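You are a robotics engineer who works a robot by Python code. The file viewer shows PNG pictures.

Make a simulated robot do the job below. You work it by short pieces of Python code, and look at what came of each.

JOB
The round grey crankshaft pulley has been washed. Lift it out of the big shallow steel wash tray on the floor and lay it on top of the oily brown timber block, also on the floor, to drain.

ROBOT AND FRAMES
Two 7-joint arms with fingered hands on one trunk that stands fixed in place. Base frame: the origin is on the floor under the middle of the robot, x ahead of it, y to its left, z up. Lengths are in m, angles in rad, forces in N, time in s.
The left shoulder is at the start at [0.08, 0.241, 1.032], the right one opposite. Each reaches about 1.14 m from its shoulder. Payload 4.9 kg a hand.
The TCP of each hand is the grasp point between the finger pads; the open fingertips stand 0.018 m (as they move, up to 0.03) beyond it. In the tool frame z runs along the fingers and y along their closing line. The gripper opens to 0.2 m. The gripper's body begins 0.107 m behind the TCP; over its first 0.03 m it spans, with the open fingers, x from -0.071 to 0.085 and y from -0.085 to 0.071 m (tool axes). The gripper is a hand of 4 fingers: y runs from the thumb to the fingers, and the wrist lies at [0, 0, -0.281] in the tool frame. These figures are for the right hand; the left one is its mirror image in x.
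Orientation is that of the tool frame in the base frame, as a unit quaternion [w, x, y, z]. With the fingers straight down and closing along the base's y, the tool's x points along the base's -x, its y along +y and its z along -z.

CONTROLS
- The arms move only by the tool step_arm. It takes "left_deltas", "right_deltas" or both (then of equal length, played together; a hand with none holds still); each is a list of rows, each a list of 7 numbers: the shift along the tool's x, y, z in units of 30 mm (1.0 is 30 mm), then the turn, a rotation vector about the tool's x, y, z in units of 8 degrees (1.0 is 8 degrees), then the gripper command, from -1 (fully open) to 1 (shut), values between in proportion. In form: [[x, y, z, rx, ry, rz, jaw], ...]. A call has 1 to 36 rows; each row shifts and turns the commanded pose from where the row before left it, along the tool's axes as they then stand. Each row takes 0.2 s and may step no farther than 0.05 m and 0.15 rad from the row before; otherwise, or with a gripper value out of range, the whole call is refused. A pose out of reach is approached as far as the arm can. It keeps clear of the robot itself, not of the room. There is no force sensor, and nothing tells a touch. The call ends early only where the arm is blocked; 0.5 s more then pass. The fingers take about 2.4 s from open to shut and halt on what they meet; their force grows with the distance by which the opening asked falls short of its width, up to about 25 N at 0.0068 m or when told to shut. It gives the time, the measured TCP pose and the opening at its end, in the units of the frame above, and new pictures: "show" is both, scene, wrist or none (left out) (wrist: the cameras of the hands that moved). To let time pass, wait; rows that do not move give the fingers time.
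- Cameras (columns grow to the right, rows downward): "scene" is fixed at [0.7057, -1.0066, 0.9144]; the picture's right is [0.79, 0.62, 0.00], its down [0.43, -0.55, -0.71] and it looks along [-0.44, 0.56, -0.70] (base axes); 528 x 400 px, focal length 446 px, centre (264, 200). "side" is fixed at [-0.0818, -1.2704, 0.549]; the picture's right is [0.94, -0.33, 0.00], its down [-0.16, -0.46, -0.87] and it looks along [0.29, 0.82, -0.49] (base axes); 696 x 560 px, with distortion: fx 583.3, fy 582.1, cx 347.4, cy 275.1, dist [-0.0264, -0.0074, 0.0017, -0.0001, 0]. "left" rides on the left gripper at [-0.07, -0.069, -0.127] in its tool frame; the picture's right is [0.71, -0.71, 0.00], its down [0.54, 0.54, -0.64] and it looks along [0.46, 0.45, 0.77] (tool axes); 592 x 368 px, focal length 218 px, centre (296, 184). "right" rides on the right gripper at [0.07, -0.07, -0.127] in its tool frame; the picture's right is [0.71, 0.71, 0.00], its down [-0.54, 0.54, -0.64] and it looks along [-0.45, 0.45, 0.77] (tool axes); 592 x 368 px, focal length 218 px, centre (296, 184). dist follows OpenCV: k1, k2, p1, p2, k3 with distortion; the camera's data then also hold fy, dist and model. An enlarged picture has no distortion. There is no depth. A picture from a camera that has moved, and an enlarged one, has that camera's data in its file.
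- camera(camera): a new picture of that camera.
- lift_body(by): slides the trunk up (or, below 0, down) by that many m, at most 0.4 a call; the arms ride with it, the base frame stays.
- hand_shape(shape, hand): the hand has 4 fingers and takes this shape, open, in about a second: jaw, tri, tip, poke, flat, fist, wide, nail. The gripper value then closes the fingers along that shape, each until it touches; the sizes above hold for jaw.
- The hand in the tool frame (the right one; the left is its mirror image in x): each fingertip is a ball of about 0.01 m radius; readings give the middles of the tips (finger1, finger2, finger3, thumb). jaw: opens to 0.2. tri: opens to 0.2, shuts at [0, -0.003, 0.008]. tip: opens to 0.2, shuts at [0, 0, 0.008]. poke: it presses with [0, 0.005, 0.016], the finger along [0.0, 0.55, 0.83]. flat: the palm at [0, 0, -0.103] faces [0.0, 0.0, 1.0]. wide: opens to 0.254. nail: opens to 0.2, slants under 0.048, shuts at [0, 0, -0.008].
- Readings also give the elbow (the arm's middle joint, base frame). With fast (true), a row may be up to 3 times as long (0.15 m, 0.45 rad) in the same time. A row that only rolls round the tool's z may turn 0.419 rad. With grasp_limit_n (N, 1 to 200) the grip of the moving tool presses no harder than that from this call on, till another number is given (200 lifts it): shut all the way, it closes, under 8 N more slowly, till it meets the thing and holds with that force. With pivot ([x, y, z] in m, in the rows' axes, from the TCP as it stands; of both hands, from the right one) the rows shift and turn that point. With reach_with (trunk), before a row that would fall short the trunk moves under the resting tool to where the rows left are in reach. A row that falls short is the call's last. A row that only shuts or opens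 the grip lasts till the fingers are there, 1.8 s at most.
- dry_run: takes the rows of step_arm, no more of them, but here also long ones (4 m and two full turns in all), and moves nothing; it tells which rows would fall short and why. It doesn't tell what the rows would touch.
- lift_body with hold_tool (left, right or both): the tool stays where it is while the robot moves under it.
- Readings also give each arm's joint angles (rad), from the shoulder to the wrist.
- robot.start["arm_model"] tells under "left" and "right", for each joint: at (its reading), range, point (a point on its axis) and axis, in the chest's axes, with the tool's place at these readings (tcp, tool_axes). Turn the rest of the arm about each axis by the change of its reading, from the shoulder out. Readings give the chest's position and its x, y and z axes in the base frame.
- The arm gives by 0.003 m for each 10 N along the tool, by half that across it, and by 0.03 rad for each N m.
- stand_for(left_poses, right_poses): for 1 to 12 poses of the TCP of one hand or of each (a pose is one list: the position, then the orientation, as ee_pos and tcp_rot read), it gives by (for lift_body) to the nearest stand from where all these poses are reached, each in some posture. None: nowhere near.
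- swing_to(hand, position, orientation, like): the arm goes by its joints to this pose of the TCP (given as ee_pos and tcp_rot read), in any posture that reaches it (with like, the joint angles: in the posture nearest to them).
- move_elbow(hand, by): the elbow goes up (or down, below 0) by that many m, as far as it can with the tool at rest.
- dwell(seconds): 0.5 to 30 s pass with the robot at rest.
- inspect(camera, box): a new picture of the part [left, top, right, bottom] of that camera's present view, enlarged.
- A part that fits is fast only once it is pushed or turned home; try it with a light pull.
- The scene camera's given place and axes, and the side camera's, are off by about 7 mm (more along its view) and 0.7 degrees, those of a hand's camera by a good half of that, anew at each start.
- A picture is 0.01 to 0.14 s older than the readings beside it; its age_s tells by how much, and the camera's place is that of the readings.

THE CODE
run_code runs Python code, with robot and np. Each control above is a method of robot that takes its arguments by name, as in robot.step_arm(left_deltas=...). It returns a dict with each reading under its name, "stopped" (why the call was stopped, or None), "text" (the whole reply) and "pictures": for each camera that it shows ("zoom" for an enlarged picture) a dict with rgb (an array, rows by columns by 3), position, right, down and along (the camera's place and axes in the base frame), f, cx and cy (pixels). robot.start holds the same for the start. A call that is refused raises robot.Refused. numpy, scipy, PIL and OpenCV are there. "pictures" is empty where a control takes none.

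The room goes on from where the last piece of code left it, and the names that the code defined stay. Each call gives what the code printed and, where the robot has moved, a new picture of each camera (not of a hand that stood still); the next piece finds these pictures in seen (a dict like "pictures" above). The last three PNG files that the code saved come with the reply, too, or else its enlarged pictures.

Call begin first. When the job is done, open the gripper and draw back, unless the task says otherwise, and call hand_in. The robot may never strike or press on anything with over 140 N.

Request:
begin()

```text
The code runs in /workdir/runs/start0.
time_s: 0.0
left_ee_pos: [0.4054, -0.0144, 0.3259]
left_tcp_rot: [0.0, 0.0, 1.0, 0.001]
left_gripper_width: 0.1999
left_shape: jaw
left_fingertips: [[-0.1103, -0.0006, 0.0081], [0.0001, 0.11, 0.0086], [0.1106, -0.0001, 0.0082], [-0.0001, -0.1095, 0.0079]]
left_joint angles: [-0.466, -0.096, -0.18, 1.822, -0.017, -1.728, 2.213]
left_elbow: [0.0743, 0.2363, 0.5829]
right_ee_pos: [0.0873, -0.6136, 0.2917]
right_tcp_rot: [0.0, 0.0, 1.0, 0.001]
right_gripper_width: 0.1998
right_shape: jaw
right_fingertips: [[0.1093, 0.0002, 0.0075], [0.0004, 0.1093, 0.0076], [-0.1082, 0.0007, 0.0081], [0.0005, -0.1101, 0.0084]]
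right_joint angles: [-0.155, -0.707, 0.956, 1.831, 0.569, -1.403, -2.344]
right_elbow: [-0.1811, -0.3158, 0.6789]
trunk travel left (down, up): [-0.05, 0.79]
chest position: [0.0012, -0.0031, 1.0332]
chest axes: [[1.0, 0.0, -0.0005], [0.0, 1.0, 0.0016], [0.0005, -0.0016, 1.0]]
at 0 s; pictures: scene, right, left, side
```

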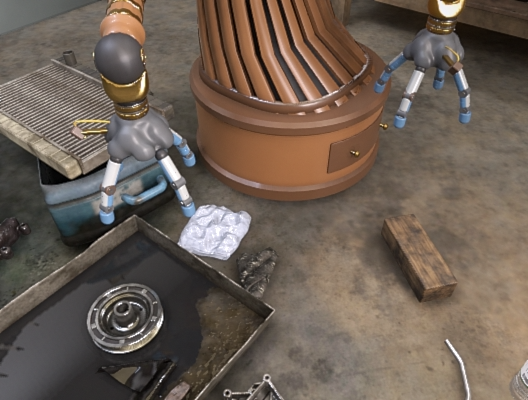

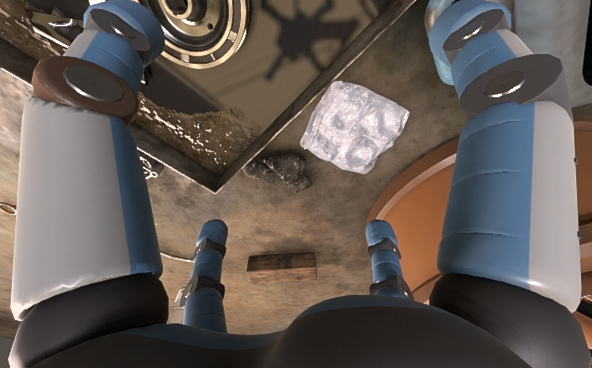

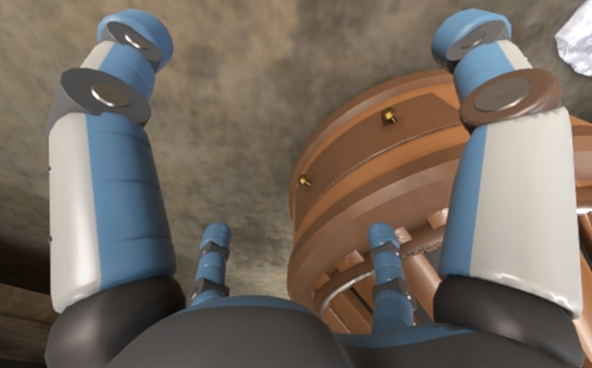

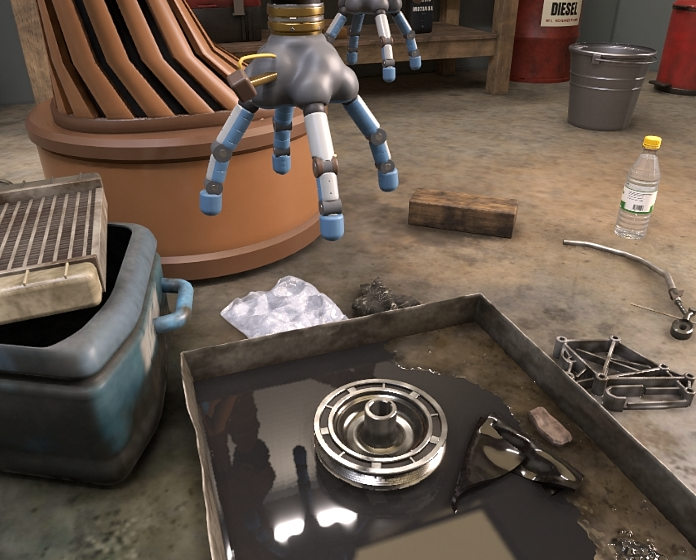

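```python
import numpy as np, cv2
from PIL import Image
S=robot.start
print(S.keys())
for k,p in S['pictures'].items():
    print(k,{a:(b if a!='rgb' else b.shape) for a,b in p.items()})
z1=robot.inspect(camera='side',box=[290,350,470,510])
z2=robot.inspect(camera='scene',box=[70,265,190,375])
z3=robot.inspect(camera='side',box=[390,165,540,255])
for z in (z1,z2,z3):
    p=z['pictures']['zoom'];print({a:(b if a!='rgb' else b.shape) for a,b in p.items()})
print(S['arm_model'])
```

```text
dict_keys(['stopped', 'text', 'time_s', 'left_ee_pos', 'left_tcp_rot', 'left_gripper_width', 'left_shape', 'left_fingertips', 'left_joint angles', 'left_elbow', 'right_ee_pos', 'right_tcp_rot', 'right_gripper_width', 'right_shape', 'right_fingertips', 'right_joint angles', 'right_elbow', 'trunk travel left (down, up)', 'chest position', 'chest axes', 'pictures', 'arm_model'])
scene {'position': array([ 0.7057, -1.0066,  0.9144]), 'right': array([0.786 , 0.6183, 0.    ]), 'down': array([ 0.4338, -0.5515, -0.7125]), 'along': array([-0.4405,  0.56  , -0.7016]), 'f': 445.7, 'cx': 264.0, 'cy': 200.0, 'age_s': 0.116, 'rgb': (400, 528, 3)}
right {'position': array([ 0.0184, -0.6825,  0.4189]), 'right': array([-0.7067,  0.7075,  0.0027]), 'down': array([0.5432, 0.5401, 0.6429]), 'along': array([ 0.4535,  0.4557, -0.766 ]), 'f': 217.5, 'cx': 296.0, 'cy': 184.0, 'age_s': 0.045, 'rgb': (368, 592, 3)}
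left {'position': array([ 0.4766, -0.0841,  0.4532]), 'right': array([-0.7071, -0.7071, -0.0011]), 'down': array([-0.5412,  0.54  ,  0.6445]), 'along': array([-0.4552,  0.4564, -0.7645]), 'f': 217.5, 'cx': 296.0, 'cy': 184.0, 'age_s': 0.024, 'rgb': (368, 592, 3)}
side {'position': array([-0.0818, -1.2704,  0.549 ]), 'right': array([ 0.943 , -0.3329,  0.    ]), 'down': array([-0.1631, -0.4621, -0.8717]), 'along': array([ 0.2902,  0.822 , -0.49  ]), 'f': 583.3, 'cx': 347.4, 'cy': 275.1, 'fy': 582.1, 'dist': array([-0.0264, -0.0074,  0.0017, -0.0001,  0.    ]), 'model': 'radial', 'age_s': 0.063, 'rgb': (560, 696, 3)}
{'position': array([-0.0818, -1.2704,  0.549 ]), 'right': array([ 0.943 , -0.3329,  0.    ]), 'down': array([-0.1631, -0.4621, -0.8717]), 'along': array([ 0.2902,  0.822 , -0.49  ]), 'f': 2033.2, 'cx': 233.5, 'cy': -261.7, 'age_s': 0.063, 'rgb': (562, 696, 3)}
{'position': array([ 0.7057, -1.0066,  0.9144]), 'right': array([0.786 , 0.6183, 0.    ]), 'down': array([ 0.4338, -0.5515, -0.7125]), 'along': array([-0.4405,  0.56  , -0.7016]), 'f': 1620.8, 'cx': 751.3, 'cy': -236.4, 'age_s': 0.116, 'rgb': (400, 528, 3)}
{'position': array([-0.0818, -1.2704,  0.549 ]), 'right': array([ 0.943 , -0.3329,  0.    ]), 'down': array([-0.1631, -0.4621, -0.8717]), 'along': array([ 0.2902,  0.822 , -0.49  ]), 'f': 2690.5, 'cx': -196.5, 'cy': 583.2, 'age_s': 0.063, 'rgb': (562, 696, 3)}
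{'left': {'at': [-0.46653, -0.09547, -0.17977, 1.82247, -0.01676, -1.72823, 2.21378], 'range': [[-1.8675, 1.8675], [-1.15192, 2.16421], [-2.56563, 2.56563], [0.03491, 2.56563], [-2.86234, 2.86234], [-2.00713, 2.00713], [-3.00197, 3.00197]], 'point': [[0.0794, 0.2427, 0.1101], [0.0795, 0.2426, -0.0002], [0.0681, 0.2481, -0.1338], [0.0745, 0.2362, -0.4492], [0.1837, 0.1535, -0.4692], [0.4055, -0.0126, -0.4247], [0.4056, -0.0128, -0.4947]], 'axis': [[-0.0005, 0.0016, 1.0], [-0.4498, -0.8931, 0.0012], [0.0847, -0.0414, 0.9955], [-0.6016, -0.7986, 0.018], [-0.7904, 0.5918, -0.1584], [-0.5995, -0.8003, 0.0014], [-0.0005, 0.0022, 1.0]], 'slides': [False, False, False, False, False, False, False], 'tcp': [0.4057, -0.0132, -0.7054], 'tool_axes': [[-1.0, 0.0, -0.0005], [0.0, 1.0, -0.0022], [0.0005, -0.0022, -1.0]]}, 'right': {'at': [-0.15586, -0.70756, 0.95661, 1.83137, 0.56845, -1.40342, -2.34345], 'range': [[-1.8675, 1.8675], [-1.15192, 2.16421], [-2.56563, 2.56563], [0.03491, 2.56563], [-2.86234, 2.86234], [-2.00713, 2.00713], [-3.00197, 3.00197]], 'point': [[0.0794, -0.2391, 0.1109], [0.0795, -0.2393, 0.0006], [-0.0066, -0.253, -0.1014], [-0.1844, -0.3156, -0.3548], [-0.1108, -0.4186, -0.4109], [0.0874, -0.6119, -0.4572], [0.0874, -0.612, -0.5272]], 'axis': [[0.0005, -0.0016, -1.0], [0.1552, -0.9879, 0.0016], [-0.6418, -0.1021, -0.7601], [-0.5244, -0.6648, 0.532], [0.7061, -0.6887, -0.1647], [-0.6981, -0.716, 0.0013], [0.0004, -0.0022, -1.0]], 'slides': [False, False, False, False, False, False, False], 'tcp': [0.0875, -0.6125, -0.7379], 'tool_axes': [[-1.0, 0.0001, -0.0004], [0.0001, 1.0, -0.0022], [0.0004, -0.0022, -1.0]]}}
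at 0 s; pictures: 002_zoom.png, 003_zoom.png, 004_zoom.png
```

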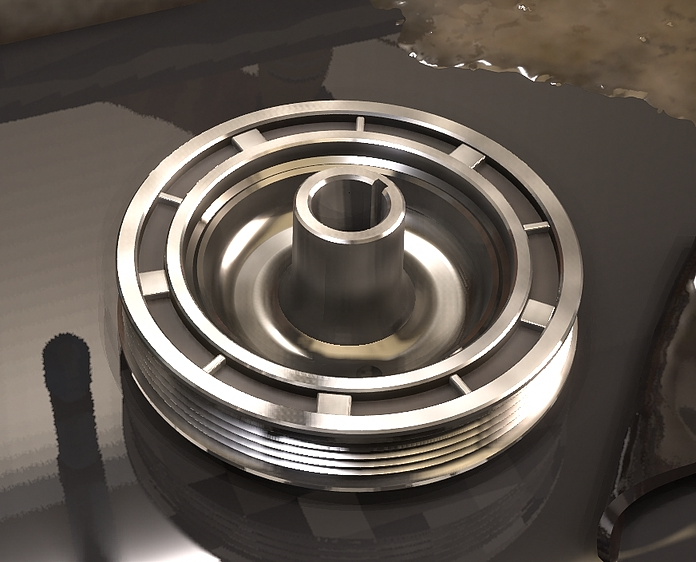

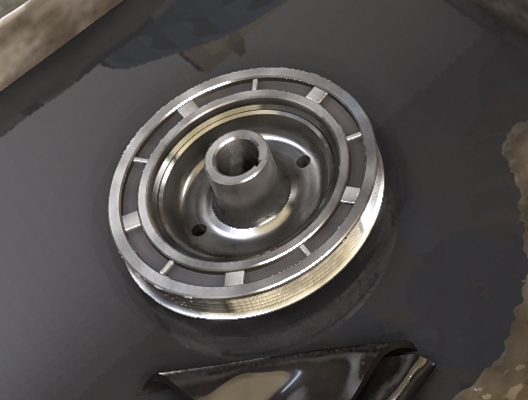

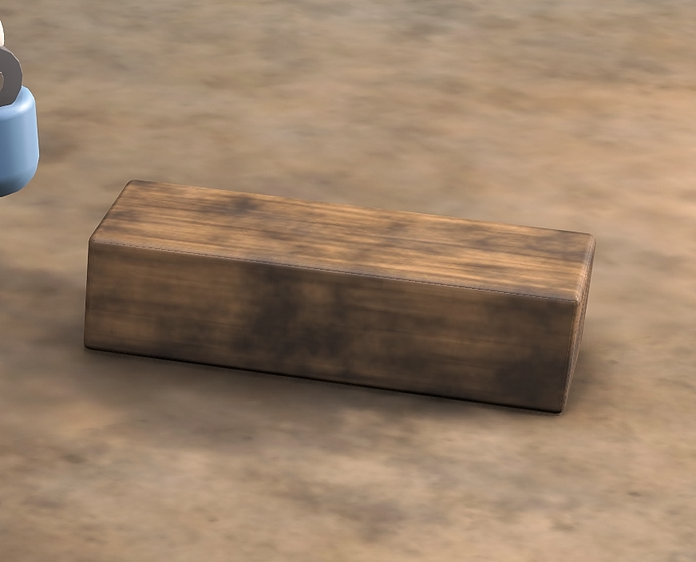

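```python
Z1,Z2,Z3=[z['pictures']['zoom'] for z in (z1,z2,z3)]
Z4=robot.inspect(camera='scene',box=[360,200,480,310])['pictures']['zoom']
Z5=robot.inspect(camera='scene',box=[0,190,300,400])['pictures']['zoom']
Z6=robot.inspect(camera='right',box=[130,0,290,100])['pictures']['zoom']
def ray(p,u,v):
    if 'dist' in p and p.get('dist') is not None:
        K=np.array([[p['f'],0,p['cx']],[0,p['fy'],p['cy']],[0,0,1]])
        x,y=cv2.undistortPoints(np.array([[[u,v]]],float),K,np.array(p['dist']))[0,0]
    else:
        x=(u-p['cx'])/p['f'];y=(v-p['cy'])/p['f']
    d=p['along']+x*p['right']+y*p['down']
    return np.array(p['position']),d/np.linalg.norm(d)
def onz(p,u,v,z):
    o,d=ray(p,u,v);return o+d*(z-o[2])/d[2]
def tri(*obs):
    A=np.zeros((3,3));b=np.zeros(3);rs=[ray(*o) for o in obs]
    for o,d in rs:
        M=np.eye(3)-np.outer(d,d);A+=M;b+=M@o
    x=np.linalg.solve(A,b)
    return x,[np.linalg.norm(np.cross(x-o,d)) for o,d in rs]
def proj(p,X):
    d=np.array(X)-p['position'];z=d@p['along']
    return np.array([p['cx']+p['f']*(d@p['right'])/z,p['cy']+p['f']*(d@p['down'])/z])
np.set_printoptions(precision=4,suppress=True)
print('hub top',tri((Z1,349.5,203),(Z2,236,157)))
```

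```text
hub top (array([ 0.1348, -0.7816,  0.0635]), [np.float64(0.001977757607083548), np.float64(0.0019777576070834375)])
at 0 s; pictures: 005_zoom.png, 006_zoom.png, 007_zoom.png
```

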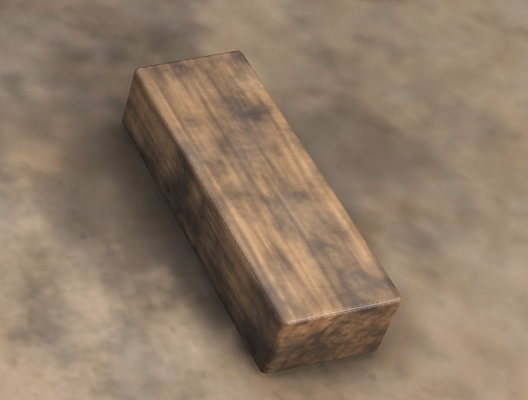

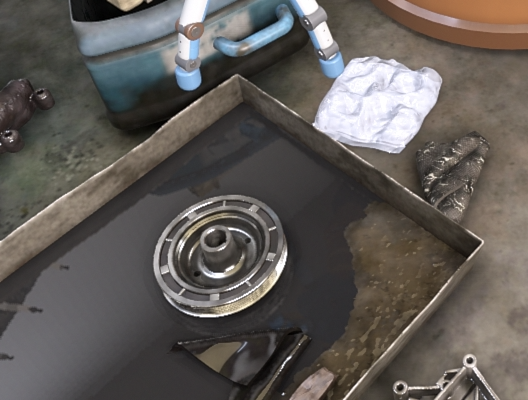

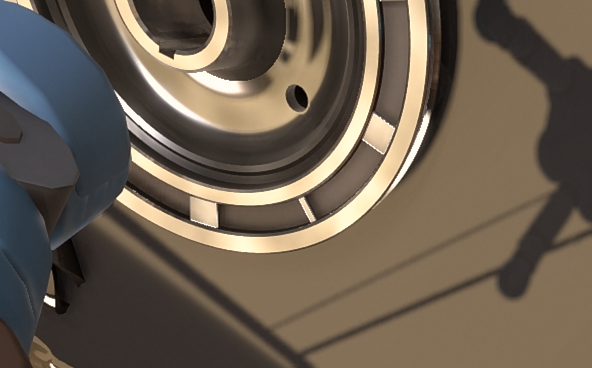

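```python
C=[]
for a,b in [((91,240),(136,69)),((130,181),(240,51)),((596,235),(401,299)),((578,302),(284,323))]:
    x,e=tri((Z3,*a),(Z4,*b));C.append(x);print(x,e)
C=np.array(C);print(C.mean(0),[np.linalg.norm(C[i]-C[i-1]) for i in range(4)])
print('bottom',tri((Z3,85,347),(Z4,123,122)),tri((Z3,562,412),(Z4,264,373)))
# pulley features
for a,b in [((467,157),(316,95)),((538,314),(350,195)),((334,405),(234,278)),((154,283),(131,220))]:
    print('alt',tri((Z1,*a),(Z2,*b)))
for a,b in [((249,141),(188,109)),((467,157),(316,95)),((538,314),(350,195)),((334,405),(234,278)),((154,283),(131,220))]:
    print(onz(Z1,*a,0.04),onz(Z2,*b,0.04))
print('tray corners',tri((S['pictures']['side'],479,294),(Z5,483,241)),tri((S['pictures']['side'],182,353),(Z5,238,74)))
print(tri((S['pictures']['side'],476,320),(Z5,468,256)))
```

```text
[ 0.4565 -0.1724  0.0528] [np.float64(0.004543579410582601), np.float64(0.004543579410582665)]
[ 0.5081 -0.1084  0.0532] [np.float64(0.004988172733097197), np.float64(0.004988172733097089)]
[ 0.6846 -0.255   0.0574] [np.float64(0.003262026536434003), np.float64(0.00326202653643397)]
[ 0.6336 -0.3168  0.0552] [np.float64(0.002889852732849095), np.float64(0.0028898527328492024)]
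[ 0.5707 -0.2132  0.0547] [np.float64(0.22850449163475262), np.float64(0.08214669836990798), np.float64(0.22946357078976004), np.float64(0.08009357095798848)]
bottom (array([ 0.4574, -0.1717, -0.0047]), [np.float64(0.0052044103193496045), np.float64(0.005204410319349661)]) (array([ 0.6347, -0.3162, -0.0012]), [np.float64(0.003075767753862025), np.float64(0.003075767753862158)])
alt (array([ 0.1709, -0.7532,  0.0788]), [np.float64(0.026251880941330248), np.float64(0.026251880941330224)])
alt (array([ 0.1962, -0.7674,  0.0086]), [np.float64(0.02739762986626682), np.float64(0.027397629866266905)])
alt (array([ 0.1331, -0.8036, -0.0253]), [np.float64(0.01547378478749684), np.float64(0.015473784787496857)])
alt (array([ 0.0782, -0.8177,  0.0463]), [np.float64(0.035634978228892625), np.float64(0.035634978228892424)])
[ 0.1218 -0.7113  0.04  ] [ 0.0692 -0.7734  0.04  ]
[ 0.1956 -0.7469  0.04  ] [ 0.1248 -0.7164  0.04  ]
[ 0.1843 -0.8274  0.04  ] [ 0.1959 -0.7514  0.04  ]
[ 0.1041 -0.8413  0.04  ] [ 0.1838 -0.8298  0.04  ]
[ 0.0657 -0.7701  0.04  ] [ 0.1056 -0.8437  0.04  ]
tray corners (array([ 0.3945, -0.5735,  0.0532]), [np.float64(0.0022226766695512662), np.float64(0.002222676669551308)]) (array([-0.0796, -0.5692,  0.0473]), [np.float64(0.0037558993364183576), np.float64(0.0037558993364183346)])
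(array([ 0.382 , -0.5881,  0.017 ]), [np.float64(0.0012294657942946065), np.float64(0.0012294657942946352)])
at 0 s; pictures: none, as the robot has not moved
```

```python
P=[]
for a,b in [((249,141),(316,95)),((467,157),(350,195)),((538,314),(234,278)),((334,405),(131,220)),((154,283),(188,109))]:
    x,e=tri((Z1,*a),(Z2,*b));P.append(x);print(x,e)
P=np.array(P);print(P.mean(0))
def circ(pts):
    pts=np.array(pts)[:,:2];A=np.c_[2*pts,np.ones(len(pts))];b=(pts**2).sum(1)
    s=np.linalg.lstsq(A,b,rcond=None)[0];r=np.sqrt(s[2]+s[0]**2+s[1]**2)
    return s[:2],r,np.linalg.norm(pts-s[:2],axis=1)-r
zt=P[:,2].mean()
print(circ([onz(Z1,*a,zt) for a in [(117,255),(350,100),(583,275),(350,431),(200,134),(500,139),(160,359),(540,366)]]))
print(circ([onz(Z2,*a,zt) for a in [(108,210),(262,68),(378,155),(210,298),(140,126),(345,94),(340,245),(135,274)]]))
# bottom edge
for z in (0.0,0.005,0.01,0.015):
    print(z,circ([onz(Z1,*a,z) for a in [(350,493),(250,476),(450,475),(160,417),(540,415)]]))
print('glasses',[onz(Z5,*a,0.02) for a in [(174,347),(245,387),(310,338),(297,328),(230,337)]])
print([onz(S['pictures']['side'],*a,0.02) for a in [(454,510),(488,418),(583,480),(470,450)]])
Z7=robot.inspect(camera='side',box=[410,380,610,540])['pictures']['zoom']
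```

```text
[ 0.1226 -0.7142  0.0398] [np.float64(0.0024770207558166193), np.float64(0.002477020755816726)]
[ 0.1953 -0.7503  0.0412] [np.float64(0.001704871065045239), np.float64(0.0017048710650454742)]
[ 0.1839 -0.8293  0.0411] [np.float64(0.0008047581323217141), np.float64(0.0008047581323217161)]
[ 0.1045 -0.8426  0.0398] [np.float64(0.0012654288406028498), np.float64(0.0012654288406029018)]
[ 0.0667 -0.7715  0.0389] [np.float64(0.0020187380212335774), np.float64(0.00201873802123364)]
[ 0.1346 -0.7816  0.0402]
(array([ 0.1357, -0.7771]), np.float64(0.08205908077977418), array([-0.0002, -0.0007, -0.0004, -0.0001, -0.0007,  0.0016,  0.0011,
       -0.0007]))
(array([ 0.1355, -0.7833]), np.float64(0.08017057484898149), array([-0.0005, -0.0003,  0.0009, -0.0013,  0.0012, -0.0014,  0.0009,
        0.0004]))
0.0 (array([ 0.1381, -0.7669]), np.float64(0.08245617804416328), array([ 0.0001,  0.0004, -0.0005, -0.0002,  0.0002]))
0.005 (array([ 0.1361, -0.7715]), np.float64(0.08170521103101769), array([ 0.0001,  0.0004, -0.0005, -0.0002,  0.0002]))
0.01 (array([ 0.1341, -0.776 ]), np.float64(0.08095424401785609), array([ 0.0001,  0.0004, -0.0005, -0.0002,  0.0002]))
0.015 (array([ 0.1321, -0.7806]), np.float64(0.08020327700470777), array([ 0.0001,  0.0004, -0.0005, -0.0002,  0.0002]))
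glasses [array([ 0.1852, -0.8957,  0.02  ]), array([ 0.2866, -0.875 ,  0.02  ]), array([ 0.3025, -0.7895,  0.02  ]), array([ 0.2813, -0.7904,  0.02  ]), array([ 0.2272, -0.8471,  0.02  ])]
[array([ 0.1675, -0.9103,  0.02  ]), array([ 0.2772, -0.7988,  0.02  ]), array([ 0.3263, -0.924 ,  0.02  ]), array([ 0.2274, -0.8396,  0.02  ])]
at 0 s; pictures: 008_zoom.png
```

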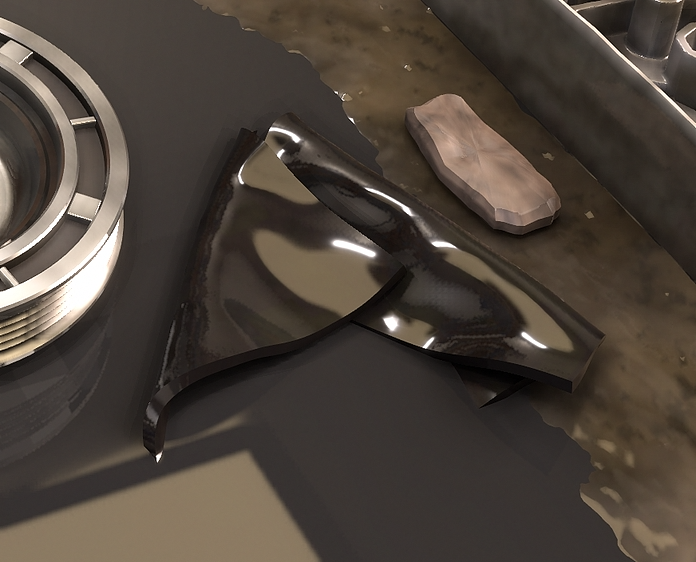

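```python
from scipy.spatial.transform import Rotation as Rot
q0=[0,0,1,0]
print(robot.stand_for(right_poses=[[0.135,-0.781,0.03]+q0,[0.135,-0.781,0.2]+q0,[0.571,-0.213,0.08]+q0,[0.571,-0.213,0.2]+q0])['text'])
print(robot.stand_for(right_poses=[[0.135,-0.781,0.03]+q0])['text'])
def Rq(q): return Rot.from_quat([q[1],q[2],q[3],q[0]])
def rows_to(p0,R0,p1,R1,jaw,step=0.03,rstep=0.1,n=None):
    p0=np.array(p0,float);p1=np.array(p1,float)
    rv=(R0.inv()*R1).as_rotvec()
    if n is None: n=max(1,int(np.ceil(max(np.linalg.norm(p1-p0)/step,np.linalg.norm(rv)/rstep))))
    rows=[];R=R0
    for i in range(n):
        d=R.inv().apply((p1-p0)/n)
        rows.append(list(d/0.03)+list(rv/n/np.radians(8))+[jaw])
        R=R*Rot.from_rotvec(rv/n)
    return [[float(x) for x in r] for r in rows]
R0=Rq(S['right_tcp_rot']);Rd=Rq(q0)
rows=rows_to(S['right_ee_pos'],R0,[0.135,-0.781,0.25],Rd,-1)+rows_to([0.135,-0.781,0.25],Rd,[0.135,-0.781,0.03],Rd,-1,step=0.02)
print(len(rows));print(robot.dry_run(right_deltas=rows)['text'])
```

```text
by: None
by: None
17
right hand would fall short: row 15, 16, 17 (row 15: the arm is stretched; short by 0.006 m and 0.0 rad; the last pose is in reach with the trunk moved by -0.05 m; with reach_with the robot looks for a place from which the rows are in reach)
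right fingertips at the last pose, as now bent (base frame): [[0.027, -0.781, 0.024], [0.136, -0.672, 0.023], [0.245, -0.781, 0.024], [0.136, -0.891, 0.024]]
at 0 s; pictures: scene, side
```

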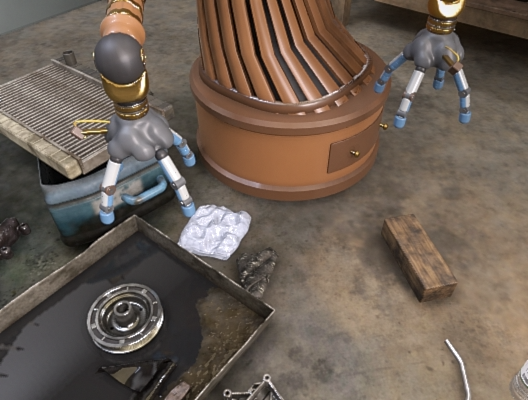

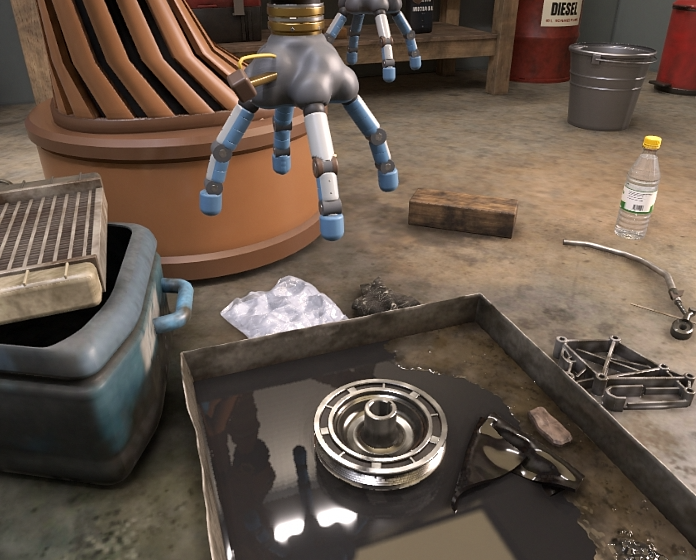

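```python
st=S
def go(hand,p,R=None,jaw=-1,step=0.03,n=None,extra=0,**kw):
    global st
    p0=st[hand+'_ee_pos'];R0=Rq(st[hand+'_tcp_rot'])
    rows=rows_to(p0,R0,p,R if R is not None else Rd,jaw,step=step,n=n)+[[0,0,0,0,0,0,jaw]]*extra
    st=robot.step_arm(**{hand+'_deltas':rows},**kw)
    print(hand,st['stopped'],st[hand+'_ee_pos'],st[hand+'_tcp_rot'],st[hand+'_gripper_width'])
    return st
go('left',[0.42,0.15,0.45])
go('right',[0.135,-0.781,0.29])
st=robot.lift_body(by=-0.05);print(st['text'])
```

```text
left None [0.4214, 0.1518, 0.4497] [0.001, -0.001, 1.0, 0.0] 0.1999
right None [0.1344, -0.7817, 0.289] [-0.001, 0.0, 1.0, 0.002] 0.1998
time_s: 6.6
left_ee_pos: [0.421, 0.1517, 0.4005]
left_tcp_rot: [0.001, -0.001, 1.0, 0.0]
left_gripper_width: 0.1999
left_shape: jaw
left_fingertips: [[-0.1103, -0.0006, 0.0081], [0.0001, 0.11, 0.0086], [0.1106, -0.0001, 0.0082], [-0.0001, -0.1095, 0.0079]]
left_joint angles: [-1.134, -0.255, 0.745, 2.206, 0.19, -2.005, 2.059]
left_elbow: [0.0671, 0.3283, 0.5431]
right_ee_pos: [0.1349, -0.7835, 0.239]
right_tcp_rot: [0.001, 0.0, 1.0, 0.0]
right_gripper_width: 0.1998
right_shape: jaw
right_fingertips: [[0.1093, 0.0002, 0.0075], [0.0004, 0.1093, 0.0076], [-0.1082, 0.0007, 0.0081], [0.0005, -0.1101, 0.0084]]
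right_joint angles: [-0.726, -0.675, 1.482, 1.396, 0.688, -1.377, -2.457]
right_elbow: [-0.1001, -0.4559, 0.6317]
trunk travel left (down, up): [0.0, 0.84]
chest position: [0.0008, -0.0012, 0.9835]
chest axes: [[1.0, 0.0, -0.0008], [0.0, 1.0, 0.0017], [0.0008, -0.0017, 1.0]]
at 7 s; pictures: scene, right, left, side
```

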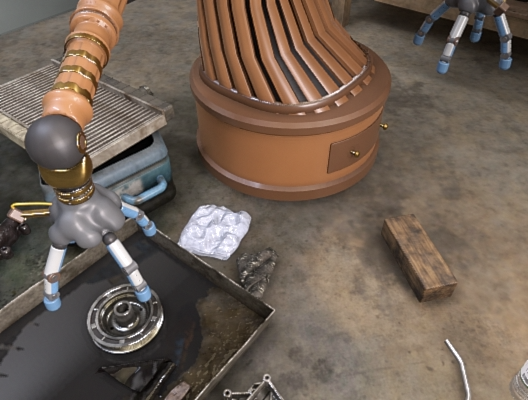

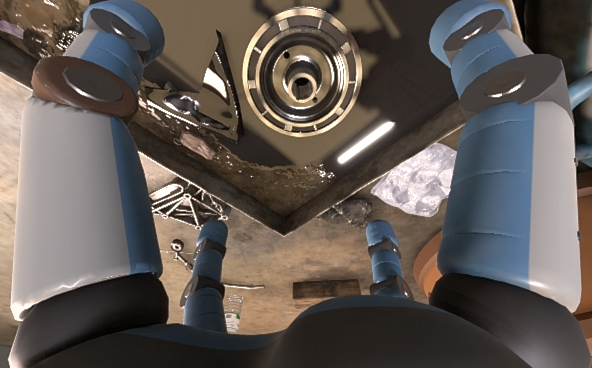

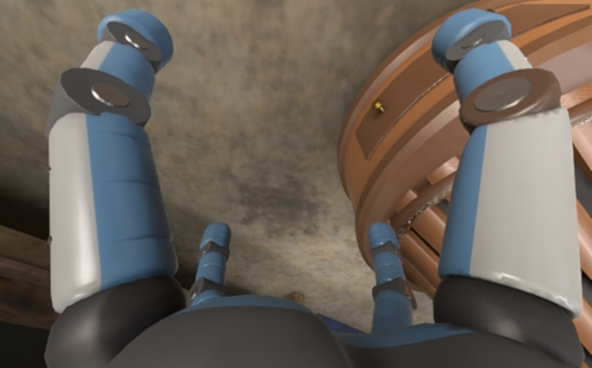

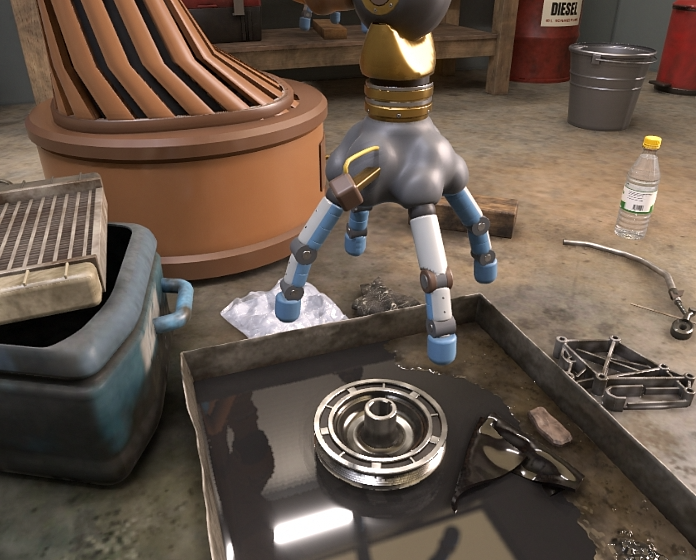

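```python
W=robot.inspect(camera='right',box=[190,0,420,145])['pictures']['zoom']
print({a:(b if a!='rgb' else b.shape) for a,b in W.items()})
rows=rows_to(st['right_ee_pos'],Rq(st['right_tcp_rot']),[0.135,-0.781,0.025],Rd,-1,step=0.01)
print(len(rows),robot.dry_run(right_deltas=rows)['text'])
for j in (-0.8,-0.6,-0.4,-1):
    st=robot.step_arm(right_deltas=[[0,0,0,0,0,0,j]]*2)
    print(j,st['right_gripper_width'],st['right_fingertips'])
```

```text
{'position': array([ 0.0637, -0.8495,  0.3654]), 'right': array([-0.7071,  0.7071, -0.0021]), 'down': array([0.5394, 0.5412, 0.6452]), 'along': array([ 0.4574,  0.4551, -0.764 ]), 'f': 552.1, 'cx': 273.2, 'cy': 467.0, 'age_s': 0.04, 'rgb': (368, 592, 3)}
22 every row is in reach
right fingertips at the last pose, as now bent (base frame): [[0.025, -0.78, 0.019], [0.134, -0.671, 0.018], [0.243, -0.78, 0.018], [0.134, -0.89, 0.019]]
-0.8 0.1771 [[0.0989, -0.0001, 0.0081], [-0.0001, 0.0986, 0.0076], [-0.0989, -0.0001, 0.0082], [0.0, -0.1, 0.008]]
-0.6 0.1576 [[0.0907, -0.0003, 0.0073], [-0.0003, 0.0897, 0.0079], [-0.09, 0.0007, 0.008], [0.0005, -0.0889, 0.0077]]
-0.4 0.1395 [[0.0796, -0.0006, 0.0079], [-0.0001, 0.0795, 0.0084], [-0.0791, -0.0008, 0.0085], [0.0, -0.0792, 0.0078]]
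-1 0.1999 [[0.1101, 0.0001, 0.0086], [-0.0004, 0.1097, 0.008], [-0.1097, 0.0003, 0.0088], [-0.0001, -0.1105, 0.008]]
at 13 s; pictures: scene, side, 017_zoom.png
```

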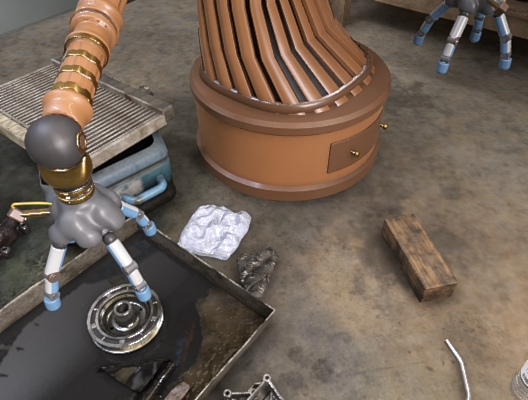

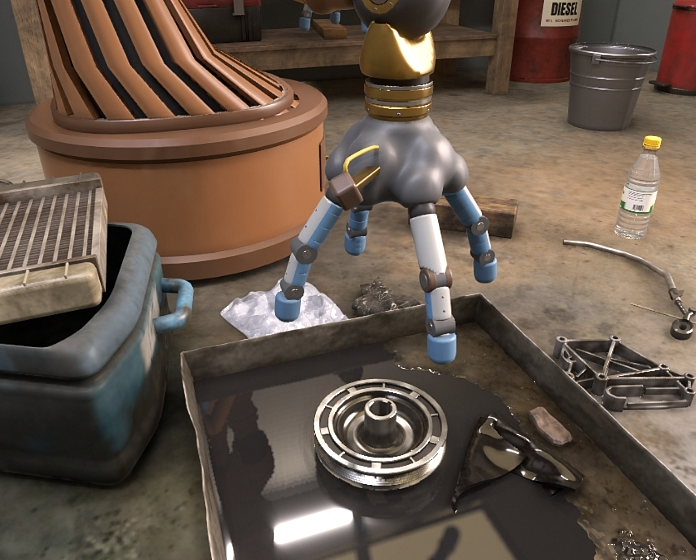

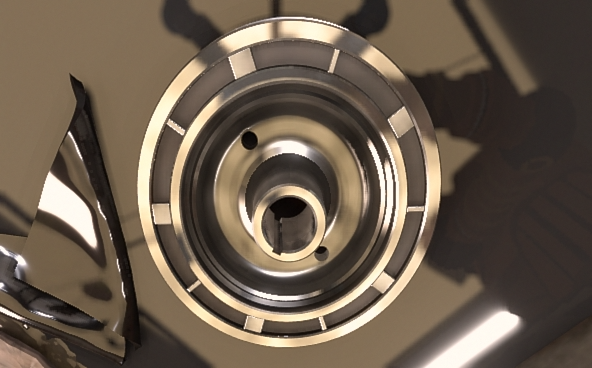

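```python
marks=[(242,63),(401,123),(382,283),(255,324),(161,214)]
for z in (0.035,0.04,0.045):
    c=circ([onz(W,*a,z) for a in marks]);print(z,c[:2])
print(circ(P)[:2])
print('hub',onz(W,290,223,0.064))
print('rag',[onz(W,*a,0.012) for a in [(72,74),(138,345),(110,200)]])
print('rim',circ([onz(W,*a,0.04) for a in [(137,190),(441,185),(290,347),(285,19),(180,73),(400,68)]]))
go('right',[0.135,-0.781,0.09],step=0.02,extra=1)
```

```text
0.035 (array([ 0.1223, -0.7803]), np.float64(0.0713876967564925))
0.04 (array([ 0.1214, -0.7814]), np.float64(0.07030737446901113))
0.045 (array([ 0.1205, -0.7824]), np.float64(0.06922705218153517))
(array([ 0.1346, -0.7815]), np.float64(0.06841769543661))
hub [ 0.1204 -0.7813  0.064 ]
rag [array([ 0.1594, -0.9038,  0.012 ]), array([ 0.2632, -0.7862,  0.012 ]), array([ 0.197 , -0.8546,  0.012 ])]
rim (array([ 0.1213, -0.7806]), np.float64(0.08300054861500973), array([ 0.0002, -0.0001, -0.    ,  0.0002, -0.0004,  0.0002]))
right None [0.1365, -0.7804, 0.089] [0.001, 0.0, 1.0, 0.001] 0.1999
at 15 s; pictures: scene, right, side
```

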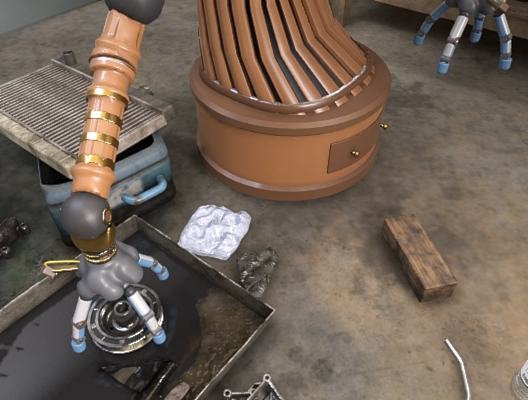

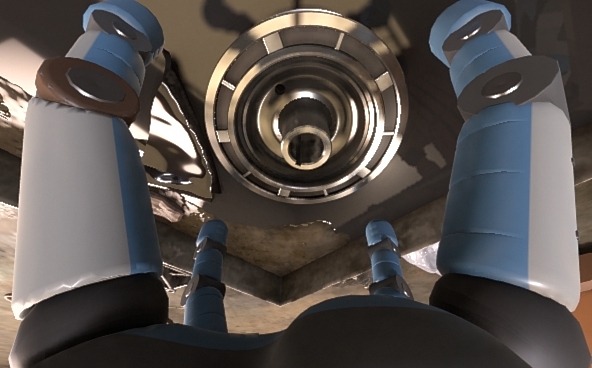

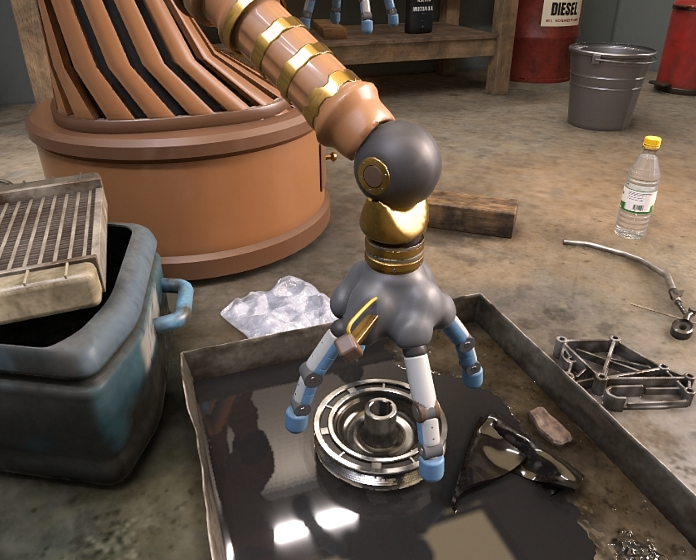

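```python
W2=robot.inspect(camera='right',box=[130,0,490,224])['pictures']['zoom']
Zs=robot.inspect(camera='side',box=[270,330,510,520])['pictures']['zoom']
Zc=robot.inspect(camera='scene',box=[50,245,200,365])['pictures']['zoom']
def tips(st,hand='right'):
    return np.array(st[hand+'_ee_pos'])+Rq(st[hand+'_tcp_rot']).apply(np.array(st[hand+'_fingertips']))
T=tips(st);print(T)
for nm,p in (('W2',W2),('Zs',Zs),('Zc',Zc)):
    im=p['rgb'].copy()
    for t in T:
        u=proj(p,t);print(nm,u);cv2.drawMarker(im,(int(round(u[0])),int(round(u[1]))),(255,0,0),cv2.MARKER_CROSS,12,1)
    Image.fromarray(im).save(nm+'.png')
```

```text
[[ 0.0264 -0.7803  0.0802]
 [ 0.1369 -0.6707  0.0812]
 [ 0.2462 -0.7801  0.0804]
 [ 0.1366 -0.8909  0.0808]]
W2 [508.7161  82.1812]
W2 [398.9126 382.2926]
W2 [142.8012 381.1589]
W2 [26.3137 81.6537]
Zs [ 69.1062 262.7395]
Zs [238.1461  49.1262]
Zs [561.8177 142.5711]
Zs [445.5862 394.3393]
Zc [148.47   106.9505]
Zc [379.7422  84.705 ]
Zc [368.0538 288.6439]
Zc [107.2578 317.4316]
at 15 s; pictures: W2.png, Zs.png, Zc.png
```

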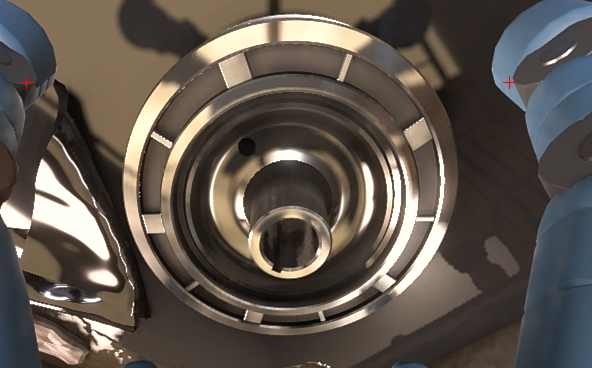

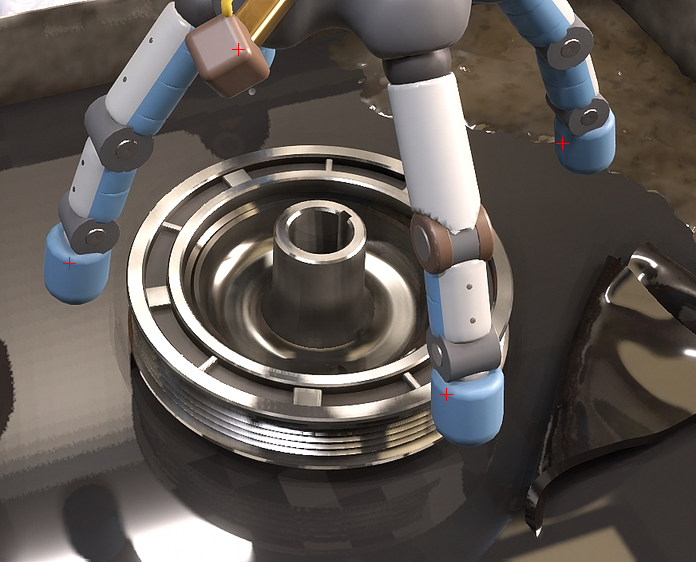

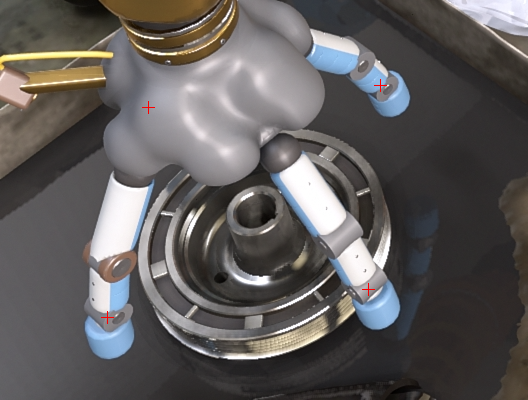

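```python
m2=[(235,70),(417,135),(385,284),(254,317),(153,223)]
Pw=[]
for a,b in zip(marks,m2):
    x,e=tri((W,*a),(W2,*b));Pw.append(x);print(x,e)
Pw=np.array(Pw);print(Pw.mean(0),circ(Pw)[:2])
print('hub',tri((W,290,223),(W2,290,243)))
for z in (0.035,0.04,0.045,0.05):
    print(z,circ([onz(W,*a,z) for a in marks])[:2],circ([onz(W2,*a,z) for a in m2])[:2])
print('f3',tri((Zs,587,148),(Zc,378,310))[0]-T[2],'thumb',tri((Zs,467,415),(Zc,109,338))[0]-T[3])
```

```text
[ 0.0883 -0.845   0.0693] [np.float64(5.799569345977651e-05), np.float64(5.7995693459466e-05)]
[ 0.0529 -0.7731  0.0496] [np.float64(0.000649905229389476), np.float64(0.000649905229389422)]
[ 0.1076 -0.7182  0.0548] [np.float64(8.268455870709209e-05), np.float64(8.268455870711761e-05)]
[ 0.1779 -0.7526  0.0546] [np.float64(0.0005518457853762166), np.float64(0.0005518457853760238)]
[ 0.1677 -0.8311  0.0542] [np.float64(0.0001819777368359563), np.float64(0.00018197773683616126)]
[ 0.1189 -0.784   0.0565] (array([ 0.1189, -0.7848]), np.float64(0.06731225560882538))
hub (array([ 0.1187, -0.7844,  0.0759]), [np.float64(0.0006972645896387285), np.float64(0.0006972645896388934)])
0.035 (array([ 0.1223, -0.7803]), np.float64(0.0713876967564925)) (array([ 0.1262, -0.7765]), np.float64(0.07500555863248387))
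0.04 (array([ 0.1214, -0.7814]), np.float64(0.07030737446901113)) (array([ 0.1246, -0.7785]), np.float64(0.0729209127561085))
0.045 (array([ 0.1205, -0.7824]), np.float64(0.06922705218153517)) (array([ 0.1229, -0.7805]), np.float64(0.0708362668797112))
0.05 (array([ 0.1197, -0.7834]), np.float64(0.06814672989406569)) (array([ 0.1212, -0.7825]), np.float64(0.06875162100331501))
f3 [ 0.012  -0.0036 -0.0047] thumb [ 0.0067 -0.0059 -0.0074]
at 15 s; pictures: none, as the robot has not moved
```

```python
go('right',[0.123,-0.781,0.085],step=0.01,extra=1)
go('right',[0.123,-0.781,0.039],step=0.008,extra=1)
print(st['text'])
Zs=robot.inspect(camera='side',box=[270,350,510,540])['pictures']['zoom']
Zc=robot.inspect(camera='scene',box=[50,260,200,380])['pictures']['zoom']
```

```text
right None [0.1228, -0.7815, 0.0864] [-0.003, 0.0, 1.0, -0.002] 0.1999
right None [0.123, -0.7816, 0.0396] [0.004, 0.0, 1.0, -0.001] 0.1999
time_s: 17.9
left_ee_pos: [0.421, 0.1516, 0.4002]
left_tcp_rot: [0.001, -0.001, 1.0, 0.0]
left_gripper_width: 0.1999
left_shape: jaw
left_fingertips: [[-0.1103, -0.0006, 0.0081], [0.0001, 0.11, 0.0086], [0.1106, -0.0001, 0.0082], [-0.0001, -0.1095, 0.0079]]
left_joint angles: [-1.133, -0.257, 0.745, 2.206, 0.19, -2.005, 2.059]
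left_elbow: [0.0708, 0.3295, 0.543]
right_ee_pos: [0.123, -0.7816, 0.0396]
right_tcp_rot: [0.004, 0.0, 1.0, -0.001]
right_gripper_width: 0.1999
right_shape: jaw
right_fingertips: [[0.1101, 0.0001, 0.0086], [-0.0004, 0.1097, 0.008], [-0.1097, 0.0003, 0.0088], [-0.0001, -0.1105, 0.008]]
right_joint angles: [-1.272, -0.625, 1.676, 0.489, 0.937, -0.806, -2.749]
right_elbow: [0.0414, -0.5064, 0.6208]
right joints allow a turn about the tool's z of: [5.934, -0.175]
trunk travel left (down, up): [0.0, 0.84]
chest position: [0.0013, -0.0014, 0.9832]
chest axes: [[1.0, -0.0001, -0.0013], [0.0001, 1.0, 0.0019], [0.0013, -0.0019, 1.0]]
at 18 s; pictures: scene, right, side, 031_zoom.png, 032_zoom.png
```

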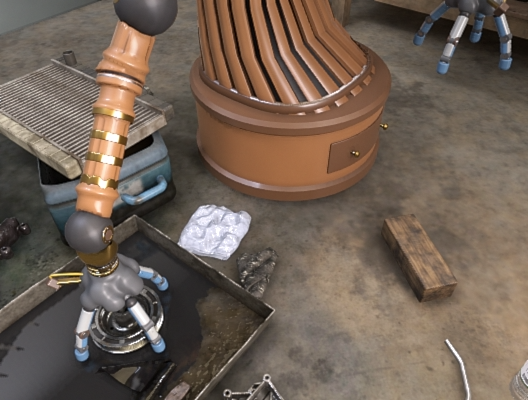

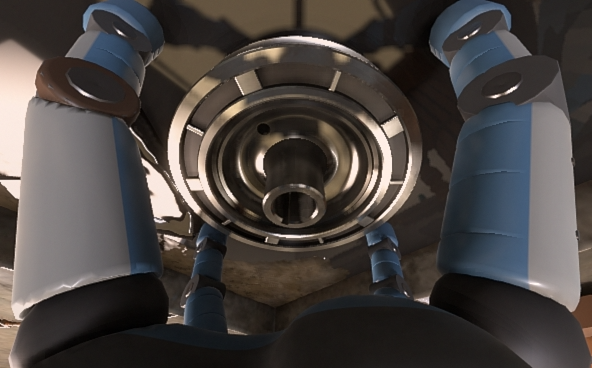

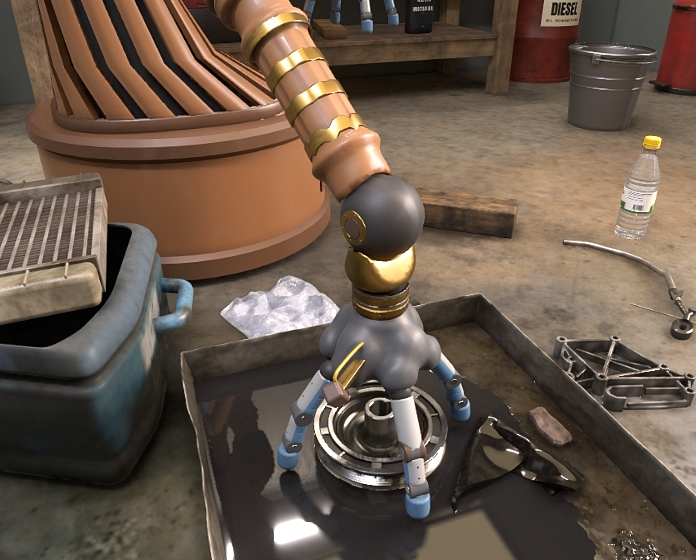

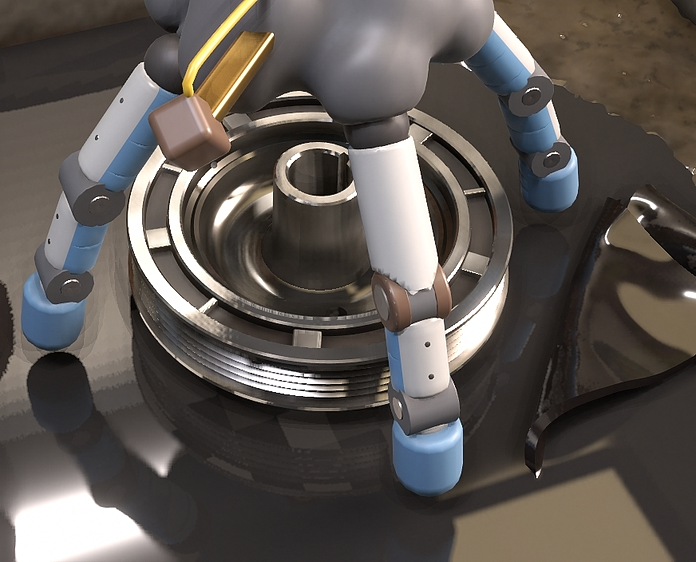

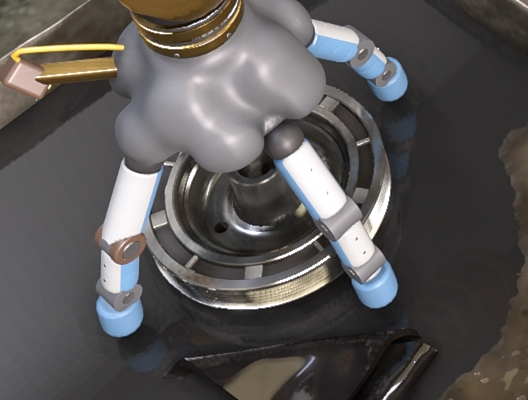

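```python
go('right',[0.123,-0.781,0.0375],step=0.008,extra=1)
st=robot.step_arm(right_deltas=[[0,0,0,0,0,0,j] for j in (-0.85,-0.75,-0.65,-0.55,-0.4,1,1,1)])
print(st['text'])
Zs=robot.inspect(camera='side',box=[270,350,510,540])['pictures']['zoom']
```

```text
right None [0.1219, -0.7811, 0.0357] [-0.002, 0.001, 1.0, 0.0] 0.1999
time_s: 21.7
left_ee_pos: [0.421, 0.1516, 0.4002]
left_tcp_rot: [0.001, -0.001, 1.0, 0.0]
left_gripper_width: 0.1999
left_shape: jaw
left_fingertips: [[-0.1103, -0.0006, 0.0081], [0.0001, 0.11, 0.0086], [0.1106, -0.0001, 0.0082], [-0.0001, -0.1095, 0.0079]]
left_joint angles: [-1.133, -0.257, 0.745, 2.206, 0.19, -2.005, 2.059]
left_elbow: [0.0708, 0.3295, 0.543]
right_ee_pos: [0.1233, -0.7808, 0.0345]
right_tcp_rot: [-0.001, 0.001, 1.0, 0.0]
right_gripper_width: 0.1556
right_shape: jaw
right_fingertips: [[0.0837, 0.0004, 0.0088], [-0.001, 0.086, 0.0086], [-0.0889, 0.0002, 0.0093], [-0.0005, -0.0853, 0.0088]]
right_joint angles: [-1.302, -0.628, 1.684, 0.456, 0.949, -0.798, -2.749]
right_elbow: [0.0462, -0.5088, 0.6213]
right joints allow a turn about the tool's z of: [5.934, -0.175]
trunk travel left (down, up): [0.0, 0.84]
chest position: [0.0013, -0.0015, 0.9832]
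chest axes: [[1.0, 0.0, -0.0013], [0.0, 1.0, 0.0019], [0.0013, -0.0019, 1.0]]
at 22 s; pictures: scene, right, side, 036_zoom.png
```

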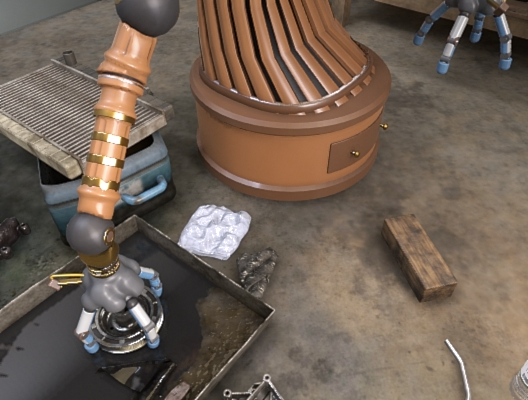

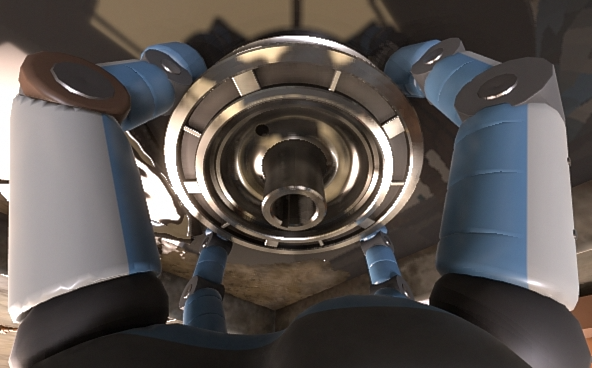

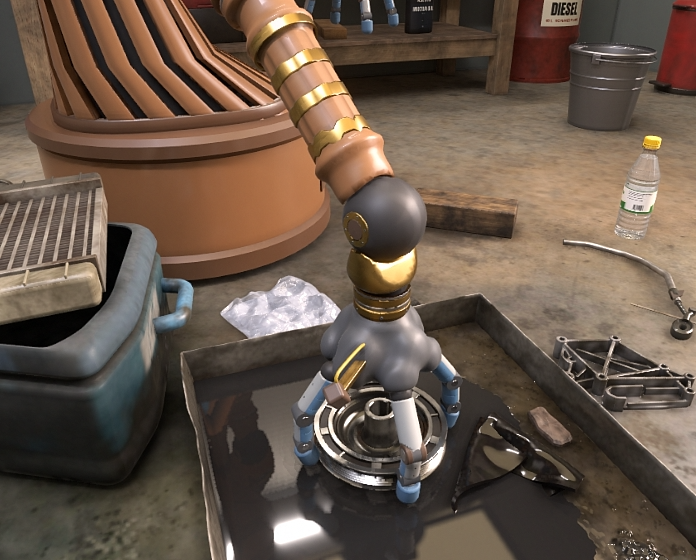

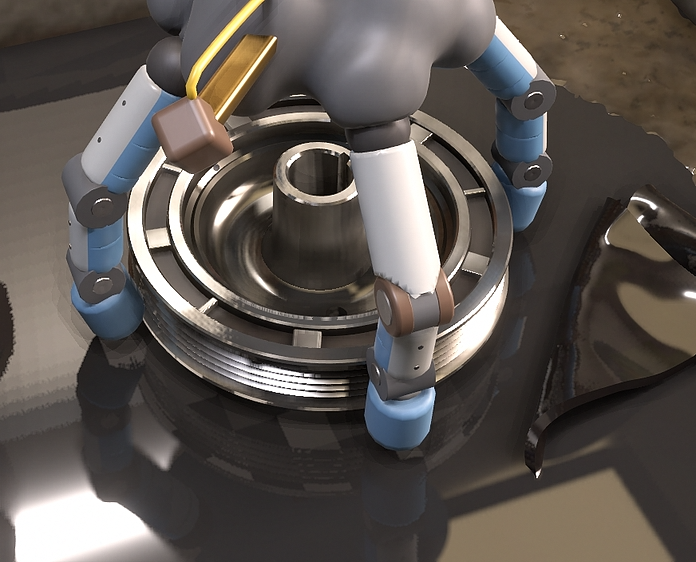

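```python
Wg=seen['right']; grasp_state=st
def rel(d,jaw=1,step=0.01,extra=1,hand='right',ease=True,**kw):
    global st
    d=np.array(d,float);L=np.linalg.norm(d)
    n=max(1,int(np.ceil(L/step)))
    if ease and n>=3:
        n=min(int(np.ceil(n*1.3)),36-extra)
        w=np.minimum(1,np.minimum(np.arange(1,n+1),np.arange(n,0,-1))/max(2,n*0.25));w=w/w.sum()
    else: w=np.ones(n)/n
    dt=Rd.inv().apply(d)/0.03
    rows=[[float(x) for x in dt*k]+[0,0,0,jaw] for k in w]+[[0,0,0,0,0,0,jaw]]*extra
    if kw.pop('dry',False): return robot.dry_run(**{hand+'_deltas':rows})['text']
    st=robot.step_arm(**{hand+'_deltas':rows},**kw)
    print(st['stopped'],st[hand+'_ee_pos'],st[hand+'_tcp_rot'],st[hand+'_gripper_width'],st[hand+'_fingertips'])
rel([0,0,0.04],step=0.006,extra=2)
Zs=robot.inspect(camera='side',box=[270,330,510,520])['pictures']['zoom']
```

```text
None [0.1227, -0.78, 0.0794] [-0.001, 0.0, 1.0, 0.001] 0.0583 [[0.0221, -0.0006, -0.0006], [0.0007, 0.0217, -0.0011], [-0.0238, -0.0016, -0.0006], [-0.0007, -0.0213, -0.0019]]
at 25 s; pictures: scene, right, side, 039_zoom.png
```

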